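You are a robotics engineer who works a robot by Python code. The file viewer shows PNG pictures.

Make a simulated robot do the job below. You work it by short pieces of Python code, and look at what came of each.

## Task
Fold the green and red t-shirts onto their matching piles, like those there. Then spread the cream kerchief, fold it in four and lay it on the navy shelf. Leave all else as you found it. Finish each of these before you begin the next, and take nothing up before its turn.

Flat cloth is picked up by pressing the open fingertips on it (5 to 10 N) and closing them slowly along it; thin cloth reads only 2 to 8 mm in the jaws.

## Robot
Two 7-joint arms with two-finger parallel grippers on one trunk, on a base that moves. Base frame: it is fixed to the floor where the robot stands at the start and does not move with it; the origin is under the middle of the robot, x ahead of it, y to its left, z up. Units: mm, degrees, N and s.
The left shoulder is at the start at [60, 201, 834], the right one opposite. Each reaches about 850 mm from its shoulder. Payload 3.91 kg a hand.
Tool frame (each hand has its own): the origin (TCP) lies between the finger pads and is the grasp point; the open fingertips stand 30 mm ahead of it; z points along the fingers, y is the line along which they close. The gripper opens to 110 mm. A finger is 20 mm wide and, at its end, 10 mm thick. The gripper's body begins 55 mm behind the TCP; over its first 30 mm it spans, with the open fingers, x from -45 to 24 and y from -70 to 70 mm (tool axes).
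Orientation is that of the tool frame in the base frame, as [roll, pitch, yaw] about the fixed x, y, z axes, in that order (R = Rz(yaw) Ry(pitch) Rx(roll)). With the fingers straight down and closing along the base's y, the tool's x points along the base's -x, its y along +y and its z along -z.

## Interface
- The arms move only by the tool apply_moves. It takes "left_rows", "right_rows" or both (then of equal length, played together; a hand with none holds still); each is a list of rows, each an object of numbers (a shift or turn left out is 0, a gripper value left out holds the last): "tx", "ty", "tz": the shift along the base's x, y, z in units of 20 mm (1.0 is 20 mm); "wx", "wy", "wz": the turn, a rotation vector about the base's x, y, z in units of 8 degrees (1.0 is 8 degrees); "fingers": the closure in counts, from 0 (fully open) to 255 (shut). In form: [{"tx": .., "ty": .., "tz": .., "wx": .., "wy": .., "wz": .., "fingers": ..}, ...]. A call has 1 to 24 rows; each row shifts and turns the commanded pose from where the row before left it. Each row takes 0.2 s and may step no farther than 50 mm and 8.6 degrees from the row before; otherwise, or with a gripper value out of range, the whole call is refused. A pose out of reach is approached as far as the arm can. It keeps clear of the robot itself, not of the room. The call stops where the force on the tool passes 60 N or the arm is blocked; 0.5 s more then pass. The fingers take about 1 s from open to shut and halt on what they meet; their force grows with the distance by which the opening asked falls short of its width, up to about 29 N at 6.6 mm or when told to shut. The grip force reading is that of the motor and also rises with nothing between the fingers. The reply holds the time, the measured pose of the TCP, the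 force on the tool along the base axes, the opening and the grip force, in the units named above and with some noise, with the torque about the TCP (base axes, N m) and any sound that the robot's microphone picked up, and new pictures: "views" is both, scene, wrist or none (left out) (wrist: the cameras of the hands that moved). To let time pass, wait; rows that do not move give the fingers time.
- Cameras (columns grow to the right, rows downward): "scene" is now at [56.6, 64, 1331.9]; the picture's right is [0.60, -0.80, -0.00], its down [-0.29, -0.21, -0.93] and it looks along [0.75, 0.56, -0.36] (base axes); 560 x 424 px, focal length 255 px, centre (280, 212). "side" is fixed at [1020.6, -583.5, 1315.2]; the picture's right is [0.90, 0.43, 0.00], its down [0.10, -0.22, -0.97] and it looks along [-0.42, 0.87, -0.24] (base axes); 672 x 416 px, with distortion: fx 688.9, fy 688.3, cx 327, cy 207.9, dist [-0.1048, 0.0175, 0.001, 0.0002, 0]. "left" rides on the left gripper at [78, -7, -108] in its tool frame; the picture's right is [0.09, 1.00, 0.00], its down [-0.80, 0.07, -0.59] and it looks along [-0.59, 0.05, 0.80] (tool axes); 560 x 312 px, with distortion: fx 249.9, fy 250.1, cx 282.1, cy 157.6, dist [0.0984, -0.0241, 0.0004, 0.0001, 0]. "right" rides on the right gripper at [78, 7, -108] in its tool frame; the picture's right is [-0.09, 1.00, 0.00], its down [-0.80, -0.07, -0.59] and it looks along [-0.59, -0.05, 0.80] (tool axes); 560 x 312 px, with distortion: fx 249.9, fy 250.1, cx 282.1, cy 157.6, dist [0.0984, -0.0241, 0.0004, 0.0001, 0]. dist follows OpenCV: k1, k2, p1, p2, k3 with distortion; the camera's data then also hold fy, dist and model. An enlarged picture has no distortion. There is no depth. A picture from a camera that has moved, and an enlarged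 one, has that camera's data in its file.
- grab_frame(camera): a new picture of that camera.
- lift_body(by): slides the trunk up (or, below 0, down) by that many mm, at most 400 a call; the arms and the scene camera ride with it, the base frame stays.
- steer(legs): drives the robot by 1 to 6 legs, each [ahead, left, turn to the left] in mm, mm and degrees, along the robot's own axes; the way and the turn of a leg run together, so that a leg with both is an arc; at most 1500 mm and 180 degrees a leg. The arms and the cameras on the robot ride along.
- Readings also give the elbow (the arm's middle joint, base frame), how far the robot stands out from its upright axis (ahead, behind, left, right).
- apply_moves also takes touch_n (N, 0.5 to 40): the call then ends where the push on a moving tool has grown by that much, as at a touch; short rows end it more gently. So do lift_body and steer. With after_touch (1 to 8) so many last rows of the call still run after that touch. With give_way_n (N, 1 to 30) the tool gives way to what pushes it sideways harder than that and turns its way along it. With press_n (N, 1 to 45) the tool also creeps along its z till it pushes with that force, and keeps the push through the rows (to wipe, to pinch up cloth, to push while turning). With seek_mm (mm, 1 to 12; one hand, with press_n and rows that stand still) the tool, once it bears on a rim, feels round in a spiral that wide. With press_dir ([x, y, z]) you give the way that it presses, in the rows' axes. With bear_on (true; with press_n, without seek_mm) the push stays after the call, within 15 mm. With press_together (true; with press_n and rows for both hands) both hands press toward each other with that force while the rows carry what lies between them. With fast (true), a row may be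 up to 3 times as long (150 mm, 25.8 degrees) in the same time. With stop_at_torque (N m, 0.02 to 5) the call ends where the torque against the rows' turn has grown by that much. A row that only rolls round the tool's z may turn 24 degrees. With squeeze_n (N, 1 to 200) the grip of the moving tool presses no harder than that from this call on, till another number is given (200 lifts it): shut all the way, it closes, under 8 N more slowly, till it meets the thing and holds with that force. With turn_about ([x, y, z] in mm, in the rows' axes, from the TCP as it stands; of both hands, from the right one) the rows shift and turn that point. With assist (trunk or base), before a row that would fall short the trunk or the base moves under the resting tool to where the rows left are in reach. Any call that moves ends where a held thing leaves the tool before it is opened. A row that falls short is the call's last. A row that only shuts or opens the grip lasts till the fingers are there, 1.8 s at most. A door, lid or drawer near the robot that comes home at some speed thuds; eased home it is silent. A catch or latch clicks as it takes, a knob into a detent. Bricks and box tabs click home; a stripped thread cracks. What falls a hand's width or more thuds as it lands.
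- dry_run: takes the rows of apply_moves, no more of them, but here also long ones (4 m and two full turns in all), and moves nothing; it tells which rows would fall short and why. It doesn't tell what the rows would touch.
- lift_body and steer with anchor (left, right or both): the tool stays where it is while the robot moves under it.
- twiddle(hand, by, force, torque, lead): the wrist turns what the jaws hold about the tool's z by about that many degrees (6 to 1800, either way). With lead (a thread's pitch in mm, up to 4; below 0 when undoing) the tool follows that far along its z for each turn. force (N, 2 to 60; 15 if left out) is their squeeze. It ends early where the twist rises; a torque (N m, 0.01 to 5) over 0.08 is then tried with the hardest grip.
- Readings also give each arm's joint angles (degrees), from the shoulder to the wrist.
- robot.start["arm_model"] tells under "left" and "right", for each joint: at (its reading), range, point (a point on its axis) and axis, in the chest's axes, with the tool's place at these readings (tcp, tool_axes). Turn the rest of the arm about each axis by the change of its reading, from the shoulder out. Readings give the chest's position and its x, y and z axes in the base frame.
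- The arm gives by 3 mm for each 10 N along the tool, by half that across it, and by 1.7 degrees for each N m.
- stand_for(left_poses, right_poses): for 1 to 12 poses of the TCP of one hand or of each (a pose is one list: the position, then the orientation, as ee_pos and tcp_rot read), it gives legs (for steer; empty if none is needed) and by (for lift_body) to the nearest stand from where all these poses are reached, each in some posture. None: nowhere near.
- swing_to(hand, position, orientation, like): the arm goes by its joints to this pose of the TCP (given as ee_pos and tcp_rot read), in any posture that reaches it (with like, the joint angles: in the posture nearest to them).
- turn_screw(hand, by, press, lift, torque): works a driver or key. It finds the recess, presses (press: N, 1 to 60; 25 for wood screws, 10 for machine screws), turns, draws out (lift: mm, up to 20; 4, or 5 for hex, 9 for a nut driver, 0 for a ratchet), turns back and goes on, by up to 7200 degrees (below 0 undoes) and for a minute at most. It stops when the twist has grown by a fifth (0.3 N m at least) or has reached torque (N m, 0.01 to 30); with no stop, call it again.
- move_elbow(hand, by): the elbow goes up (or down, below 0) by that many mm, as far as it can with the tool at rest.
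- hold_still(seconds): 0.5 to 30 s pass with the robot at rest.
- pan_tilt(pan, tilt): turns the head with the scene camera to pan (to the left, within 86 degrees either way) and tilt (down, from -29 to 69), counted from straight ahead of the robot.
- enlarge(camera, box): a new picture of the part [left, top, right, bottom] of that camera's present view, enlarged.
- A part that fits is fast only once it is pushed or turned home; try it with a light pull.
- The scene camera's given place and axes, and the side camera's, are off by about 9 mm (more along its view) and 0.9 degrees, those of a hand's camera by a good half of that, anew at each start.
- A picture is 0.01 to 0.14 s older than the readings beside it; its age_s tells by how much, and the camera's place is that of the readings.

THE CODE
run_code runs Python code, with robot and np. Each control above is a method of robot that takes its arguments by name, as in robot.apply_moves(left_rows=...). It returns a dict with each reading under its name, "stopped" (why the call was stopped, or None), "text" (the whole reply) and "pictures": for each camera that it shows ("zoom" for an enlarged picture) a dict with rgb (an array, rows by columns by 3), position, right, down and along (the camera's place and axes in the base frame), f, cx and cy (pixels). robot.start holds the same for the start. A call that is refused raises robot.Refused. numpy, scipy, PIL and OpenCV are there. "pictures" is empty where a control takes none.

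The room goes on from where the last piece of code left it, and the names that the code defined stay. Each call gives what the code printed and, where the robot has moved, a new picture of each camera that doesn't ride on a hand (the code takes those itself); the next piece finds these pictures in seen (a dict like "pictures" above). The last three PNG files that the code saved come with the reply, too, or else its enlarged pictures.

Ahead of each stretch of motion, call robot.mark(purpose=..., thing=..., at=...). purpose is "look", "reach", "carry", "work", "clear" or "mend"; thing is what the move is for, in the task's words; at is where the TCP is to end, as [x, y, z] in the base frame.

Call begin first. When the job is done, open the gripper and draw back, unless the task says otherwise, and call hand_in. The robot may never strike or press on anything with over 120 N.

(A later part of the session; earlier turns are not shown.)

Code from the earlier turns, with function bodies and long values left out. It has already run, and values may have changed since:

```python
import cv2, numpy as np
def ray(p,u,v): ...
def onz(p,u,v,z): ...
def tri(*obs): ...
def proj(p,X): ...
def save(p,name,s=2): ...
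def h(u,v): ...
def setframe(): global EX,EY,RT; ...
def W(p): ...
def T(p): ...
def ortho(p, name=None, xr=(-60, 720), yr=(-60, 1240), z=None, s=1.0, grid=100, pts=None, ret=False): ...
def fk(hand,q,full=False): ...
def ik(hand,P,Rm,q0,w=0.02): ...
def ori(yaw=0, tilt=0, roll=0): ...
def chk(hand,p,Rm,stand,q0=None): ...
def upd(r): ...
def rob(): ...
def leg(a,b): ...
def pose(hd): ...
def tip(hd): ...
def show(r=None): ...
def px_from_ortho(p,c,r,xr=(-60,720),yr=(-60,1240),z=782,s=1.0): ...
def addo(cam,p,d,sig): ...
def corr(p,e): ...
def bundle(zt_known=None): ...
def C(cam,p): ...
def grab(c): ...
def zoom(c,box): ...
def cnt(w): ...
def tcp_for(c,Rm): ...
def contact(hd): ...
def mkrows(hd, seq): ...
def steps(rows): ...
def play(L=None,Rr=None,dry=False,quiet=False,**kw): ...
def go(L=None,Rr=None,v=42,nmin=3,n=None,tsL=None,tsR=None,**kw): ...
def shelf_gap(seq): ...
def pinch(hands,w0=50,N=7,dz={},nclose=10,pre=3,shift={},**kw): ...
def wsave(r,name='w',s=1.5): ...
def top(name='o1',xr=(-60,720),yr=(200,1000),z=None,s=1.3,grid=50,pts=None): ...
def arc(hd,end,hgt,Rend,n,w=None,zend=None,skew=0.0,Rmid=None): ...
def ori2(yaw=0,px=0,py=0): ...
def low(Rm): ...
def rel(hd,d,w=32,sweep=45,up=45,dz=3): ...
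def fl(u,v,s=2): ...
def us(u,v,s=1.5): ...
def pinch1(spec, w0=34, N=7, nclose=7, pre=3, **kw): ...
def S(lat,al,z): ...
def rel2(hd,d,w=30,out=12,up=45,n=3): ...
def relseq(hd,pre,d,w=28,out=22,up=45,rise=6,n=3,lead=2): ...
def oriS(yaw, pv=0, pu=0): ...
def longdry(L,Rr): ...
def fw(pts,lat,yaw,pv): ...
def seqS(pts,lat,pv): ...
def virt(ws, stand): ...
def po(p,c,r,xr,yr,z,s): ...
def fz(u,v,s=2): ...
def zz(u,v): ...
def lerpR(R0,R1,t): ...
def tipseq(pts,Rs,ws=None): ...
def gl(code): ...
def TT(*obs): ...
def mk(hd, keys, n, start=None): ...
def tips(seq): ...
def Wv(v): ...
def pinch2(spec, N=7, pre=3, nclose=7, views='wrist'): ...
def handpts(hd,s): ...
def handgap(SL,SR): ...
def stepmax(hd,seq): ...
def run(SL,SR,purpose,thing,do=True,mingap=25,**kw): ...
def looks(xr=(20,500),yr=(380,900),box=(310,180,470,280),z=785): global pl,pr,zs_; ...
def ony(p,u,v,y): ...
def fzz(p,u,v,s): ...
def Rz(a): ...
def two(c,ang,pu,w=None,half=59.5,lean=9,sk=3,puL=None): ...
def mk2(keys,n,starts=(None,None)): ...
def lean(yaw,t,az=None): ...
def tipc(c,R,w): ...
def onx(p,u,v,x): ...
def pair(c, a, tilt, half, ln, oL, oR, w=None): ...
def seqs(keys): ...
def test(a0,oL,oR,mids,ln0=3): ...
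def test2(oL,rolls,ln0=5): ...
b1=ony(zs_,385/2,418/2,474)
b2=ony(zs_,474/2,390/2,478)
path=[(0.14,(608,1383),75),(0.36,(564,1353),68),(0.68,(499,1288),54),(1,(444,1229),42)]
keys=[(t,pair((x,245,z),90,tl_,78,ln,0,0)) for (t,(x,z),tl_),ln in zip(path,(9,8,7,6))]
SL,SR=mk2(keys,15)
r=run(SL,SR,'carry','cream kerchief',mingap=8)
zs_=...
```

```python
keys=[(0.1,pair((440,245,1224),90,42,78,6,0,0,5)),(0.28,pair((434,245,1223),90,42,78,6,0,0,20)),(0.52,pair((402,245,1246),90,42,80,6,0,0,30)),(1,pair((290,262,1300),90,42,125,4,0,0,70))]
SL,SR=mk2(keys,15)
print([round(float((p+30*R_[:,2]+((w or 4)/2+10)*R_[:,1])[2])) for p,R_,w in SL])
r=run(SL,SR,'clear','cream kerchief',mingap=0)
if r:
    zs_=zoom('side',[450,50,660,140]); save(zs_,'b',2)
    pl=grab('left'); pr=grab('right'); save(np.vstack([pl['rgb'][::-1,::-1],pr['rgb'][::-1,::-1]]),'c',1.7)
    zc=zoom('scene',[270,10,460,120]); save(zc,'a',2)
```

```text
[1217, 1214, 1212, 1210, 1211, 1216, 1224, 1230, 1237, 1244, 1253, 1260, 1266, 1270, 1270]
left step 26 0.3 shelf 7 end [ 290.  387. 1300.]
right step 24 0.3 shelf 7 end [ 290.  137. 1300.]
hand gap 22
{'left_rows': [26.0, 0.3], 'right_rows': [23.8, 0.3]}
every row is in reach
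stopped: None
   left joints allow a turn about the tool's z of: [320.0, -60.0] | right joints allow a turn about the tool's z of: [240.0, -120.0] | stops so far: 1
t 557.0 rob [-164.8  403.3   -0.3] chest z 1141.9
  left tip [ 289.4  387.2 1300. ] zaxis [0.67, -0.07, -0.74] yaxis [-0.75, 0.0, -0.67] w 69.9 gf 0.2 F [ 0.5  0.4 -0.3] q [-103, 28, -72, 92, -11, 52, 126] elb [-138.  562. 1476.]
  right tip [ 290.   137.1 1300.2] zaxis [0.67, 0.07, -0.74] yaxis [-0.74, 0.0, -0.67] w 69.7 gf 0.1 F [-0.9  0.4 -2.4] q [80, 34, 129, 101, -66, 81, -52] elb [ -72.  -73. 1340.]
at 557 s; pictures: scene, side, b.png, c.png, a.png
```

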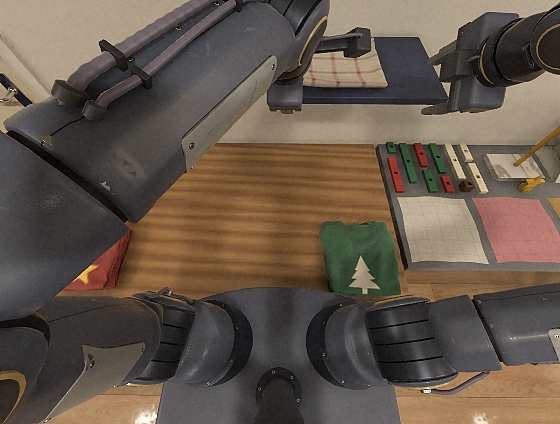

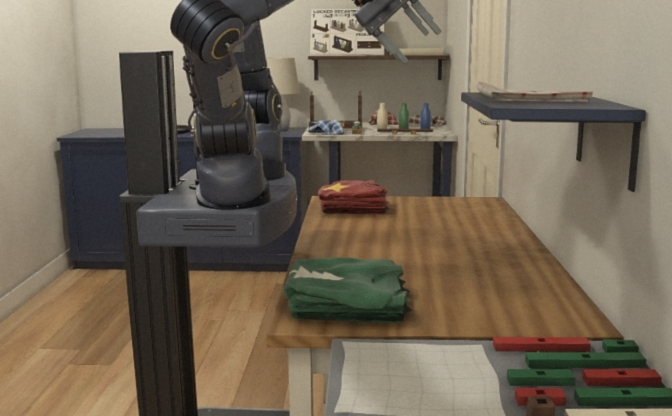

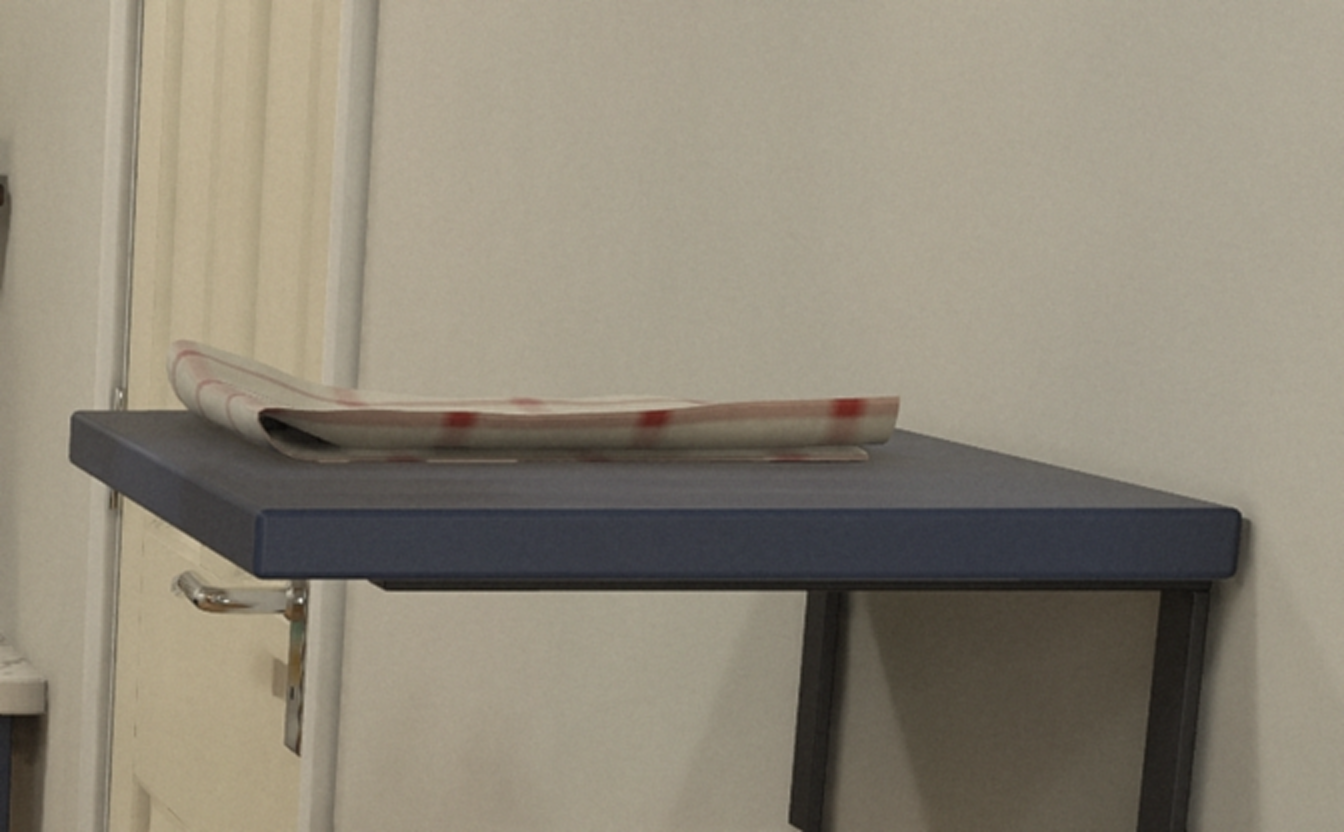

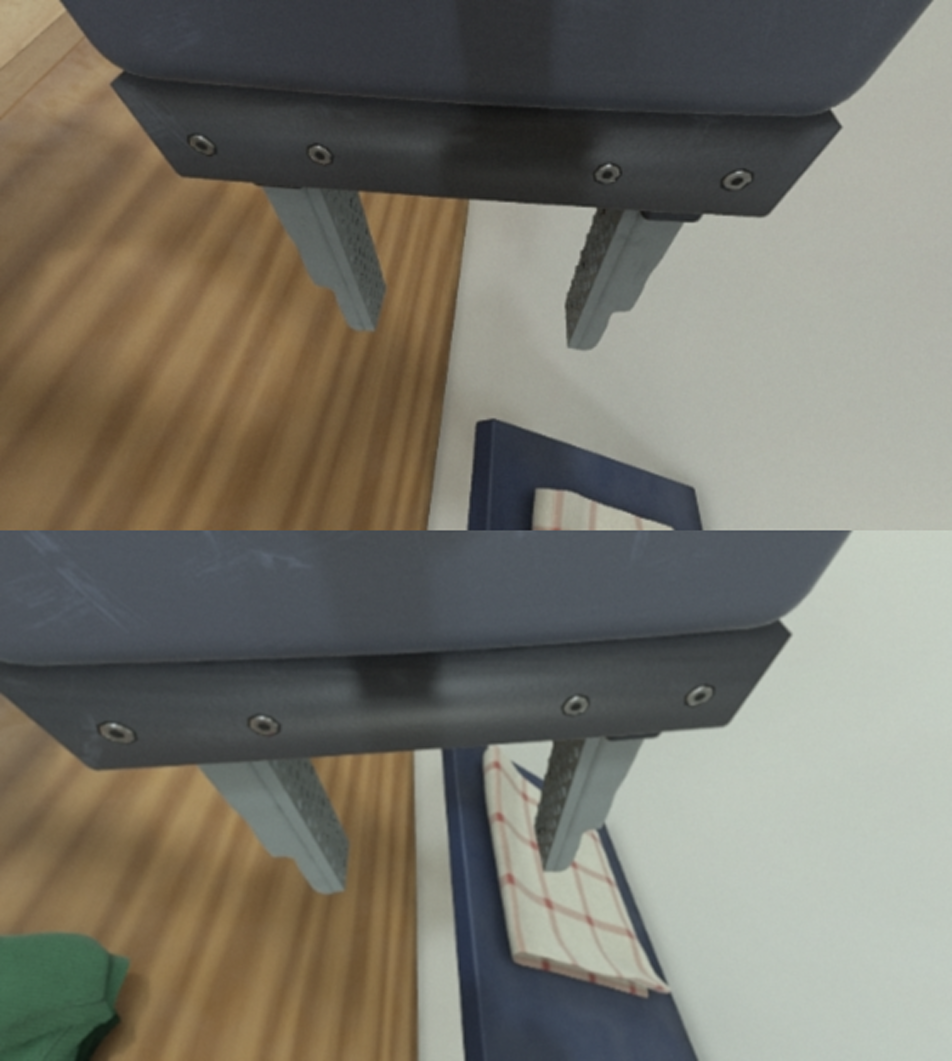

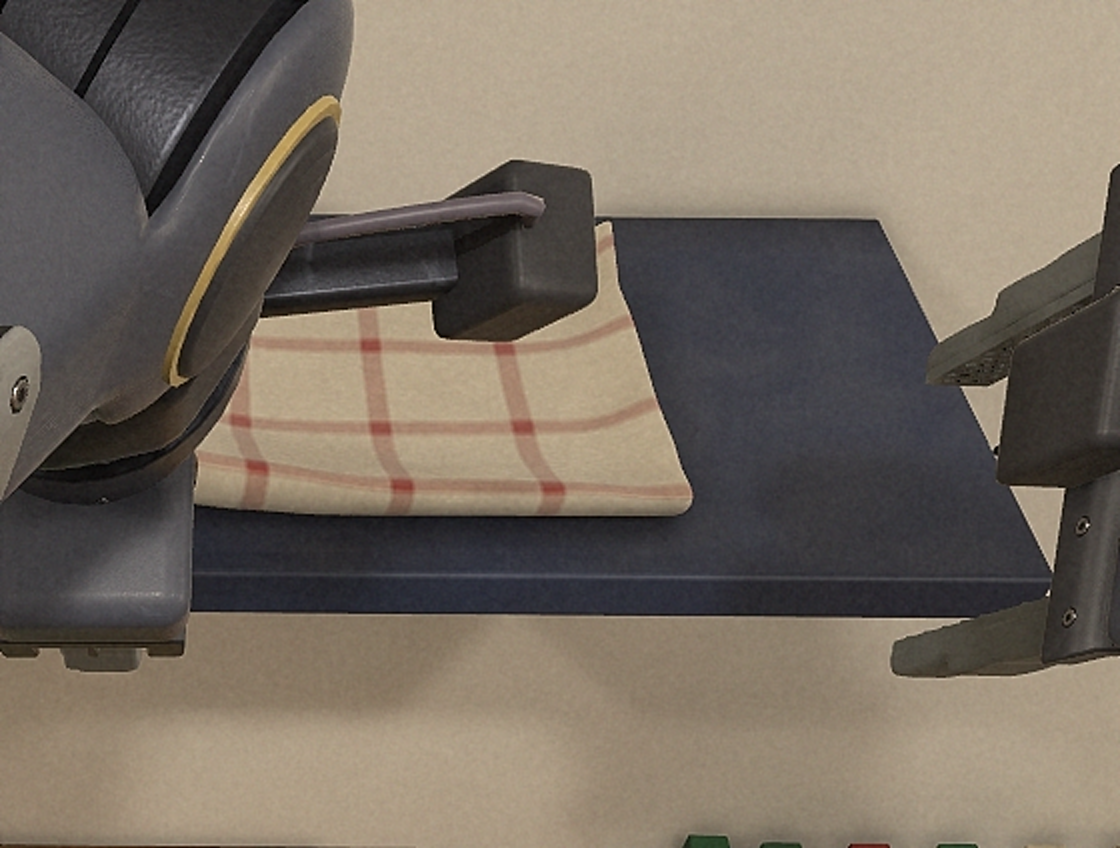

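```python
print('front-left top',TT((zs_,177/2,341/2),(pr,)+fl(495,748-530,1.7)), ony(zs_,177/2,341/2,345))
print('front-right top',TT((zs_,262/2,410/2),(zc,692/2,492/2)))
print('back-right top',TT((zs_,897/2,397/2),(zc,611/2,222/2)))
print('back-right low',ony(zs_,868/2,460/2,152))
ortho(zc,'a',xr=(380,690),yr=(0,400),z=1203,s=2.5,grid=50)
save(zoom('side',[270,160,430,330]),'b',2)
save(zoom('scene',[300,200,420,305]),'c',1.5)
```

```text
front-left top (array([ 430.5,  346.4, 1224.4]), [0.1, 0.1]) [ 430.4  345.  1224.5]
front-right top (array([ 426.1,  152.4, 1214.7]), [0.1, 0.1])
back-right top (array([ 619.4,  151.5, 1218.1]), [0.5, 0.5])
back-right low [ 612.7  152.  1199.2]
at 557 s; pictures: a.png, b.png, c.png
```

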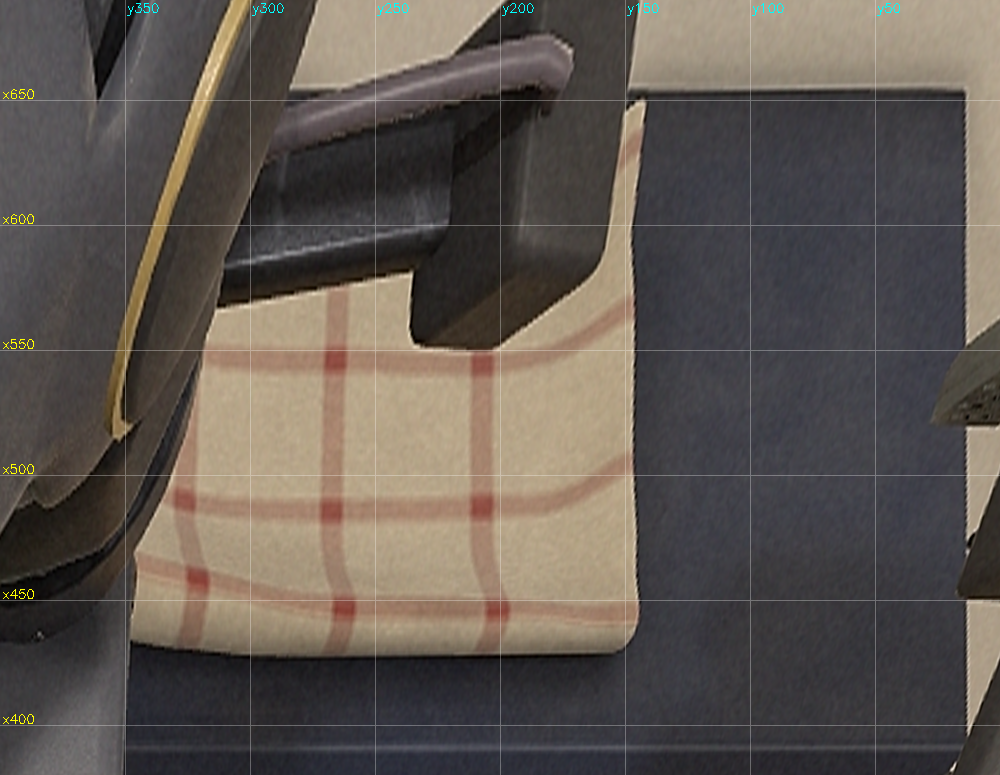

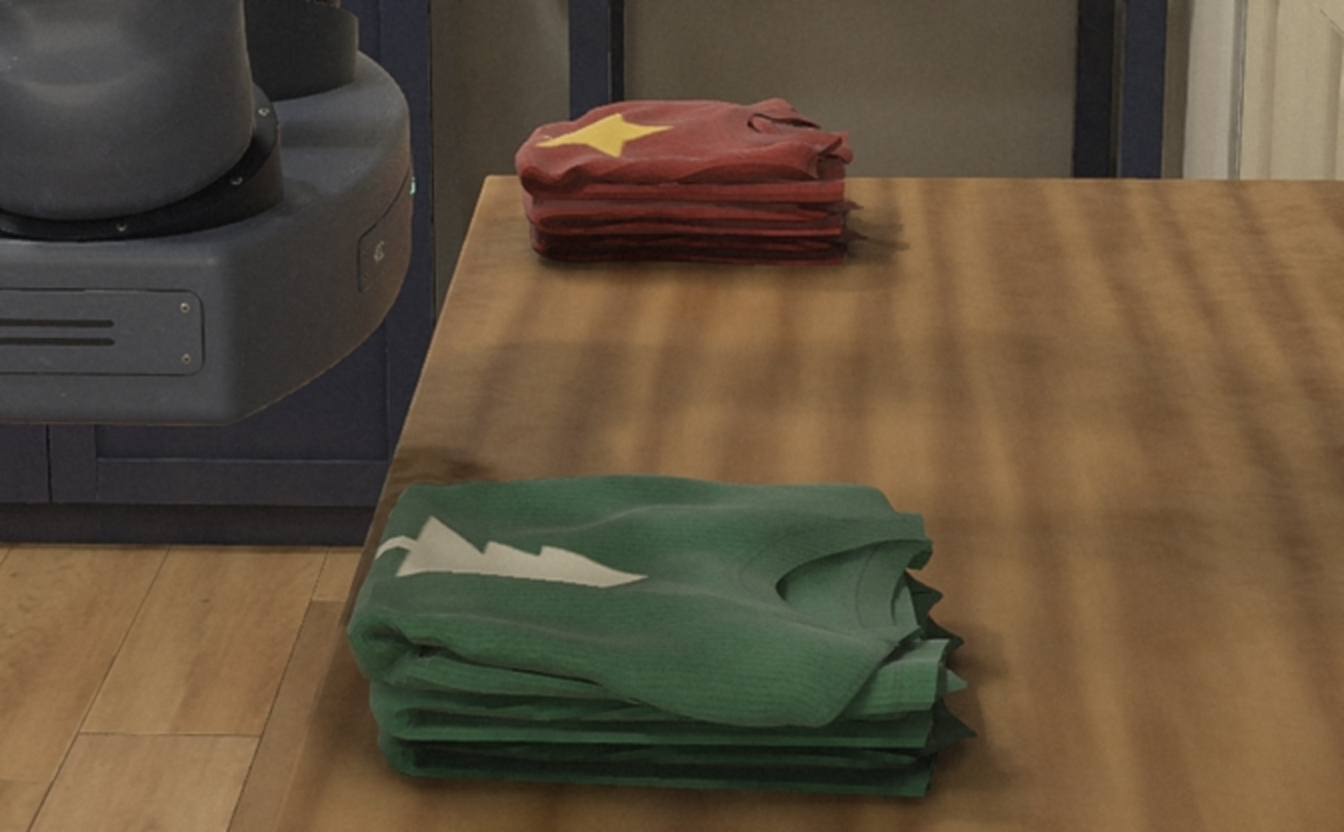

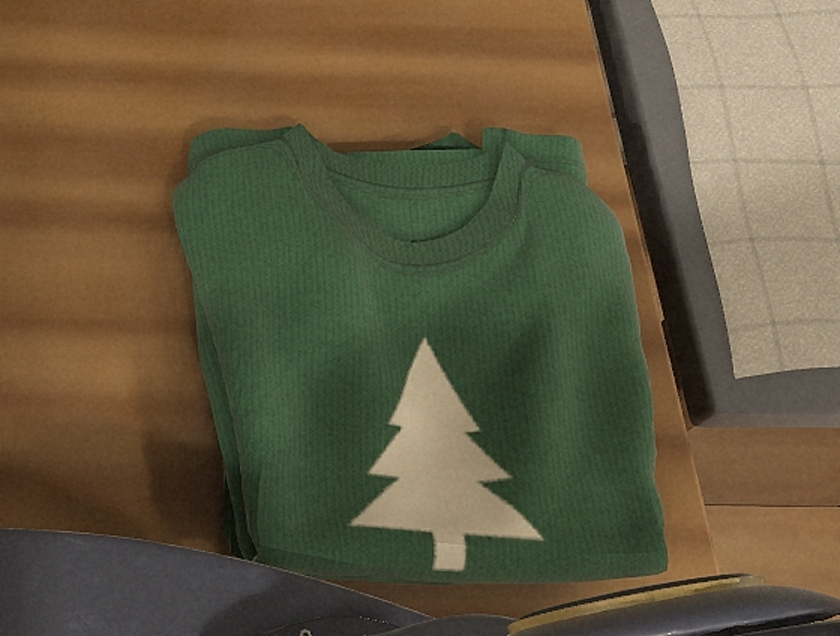

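Request:
hand_in()

```text
Handed in.
```

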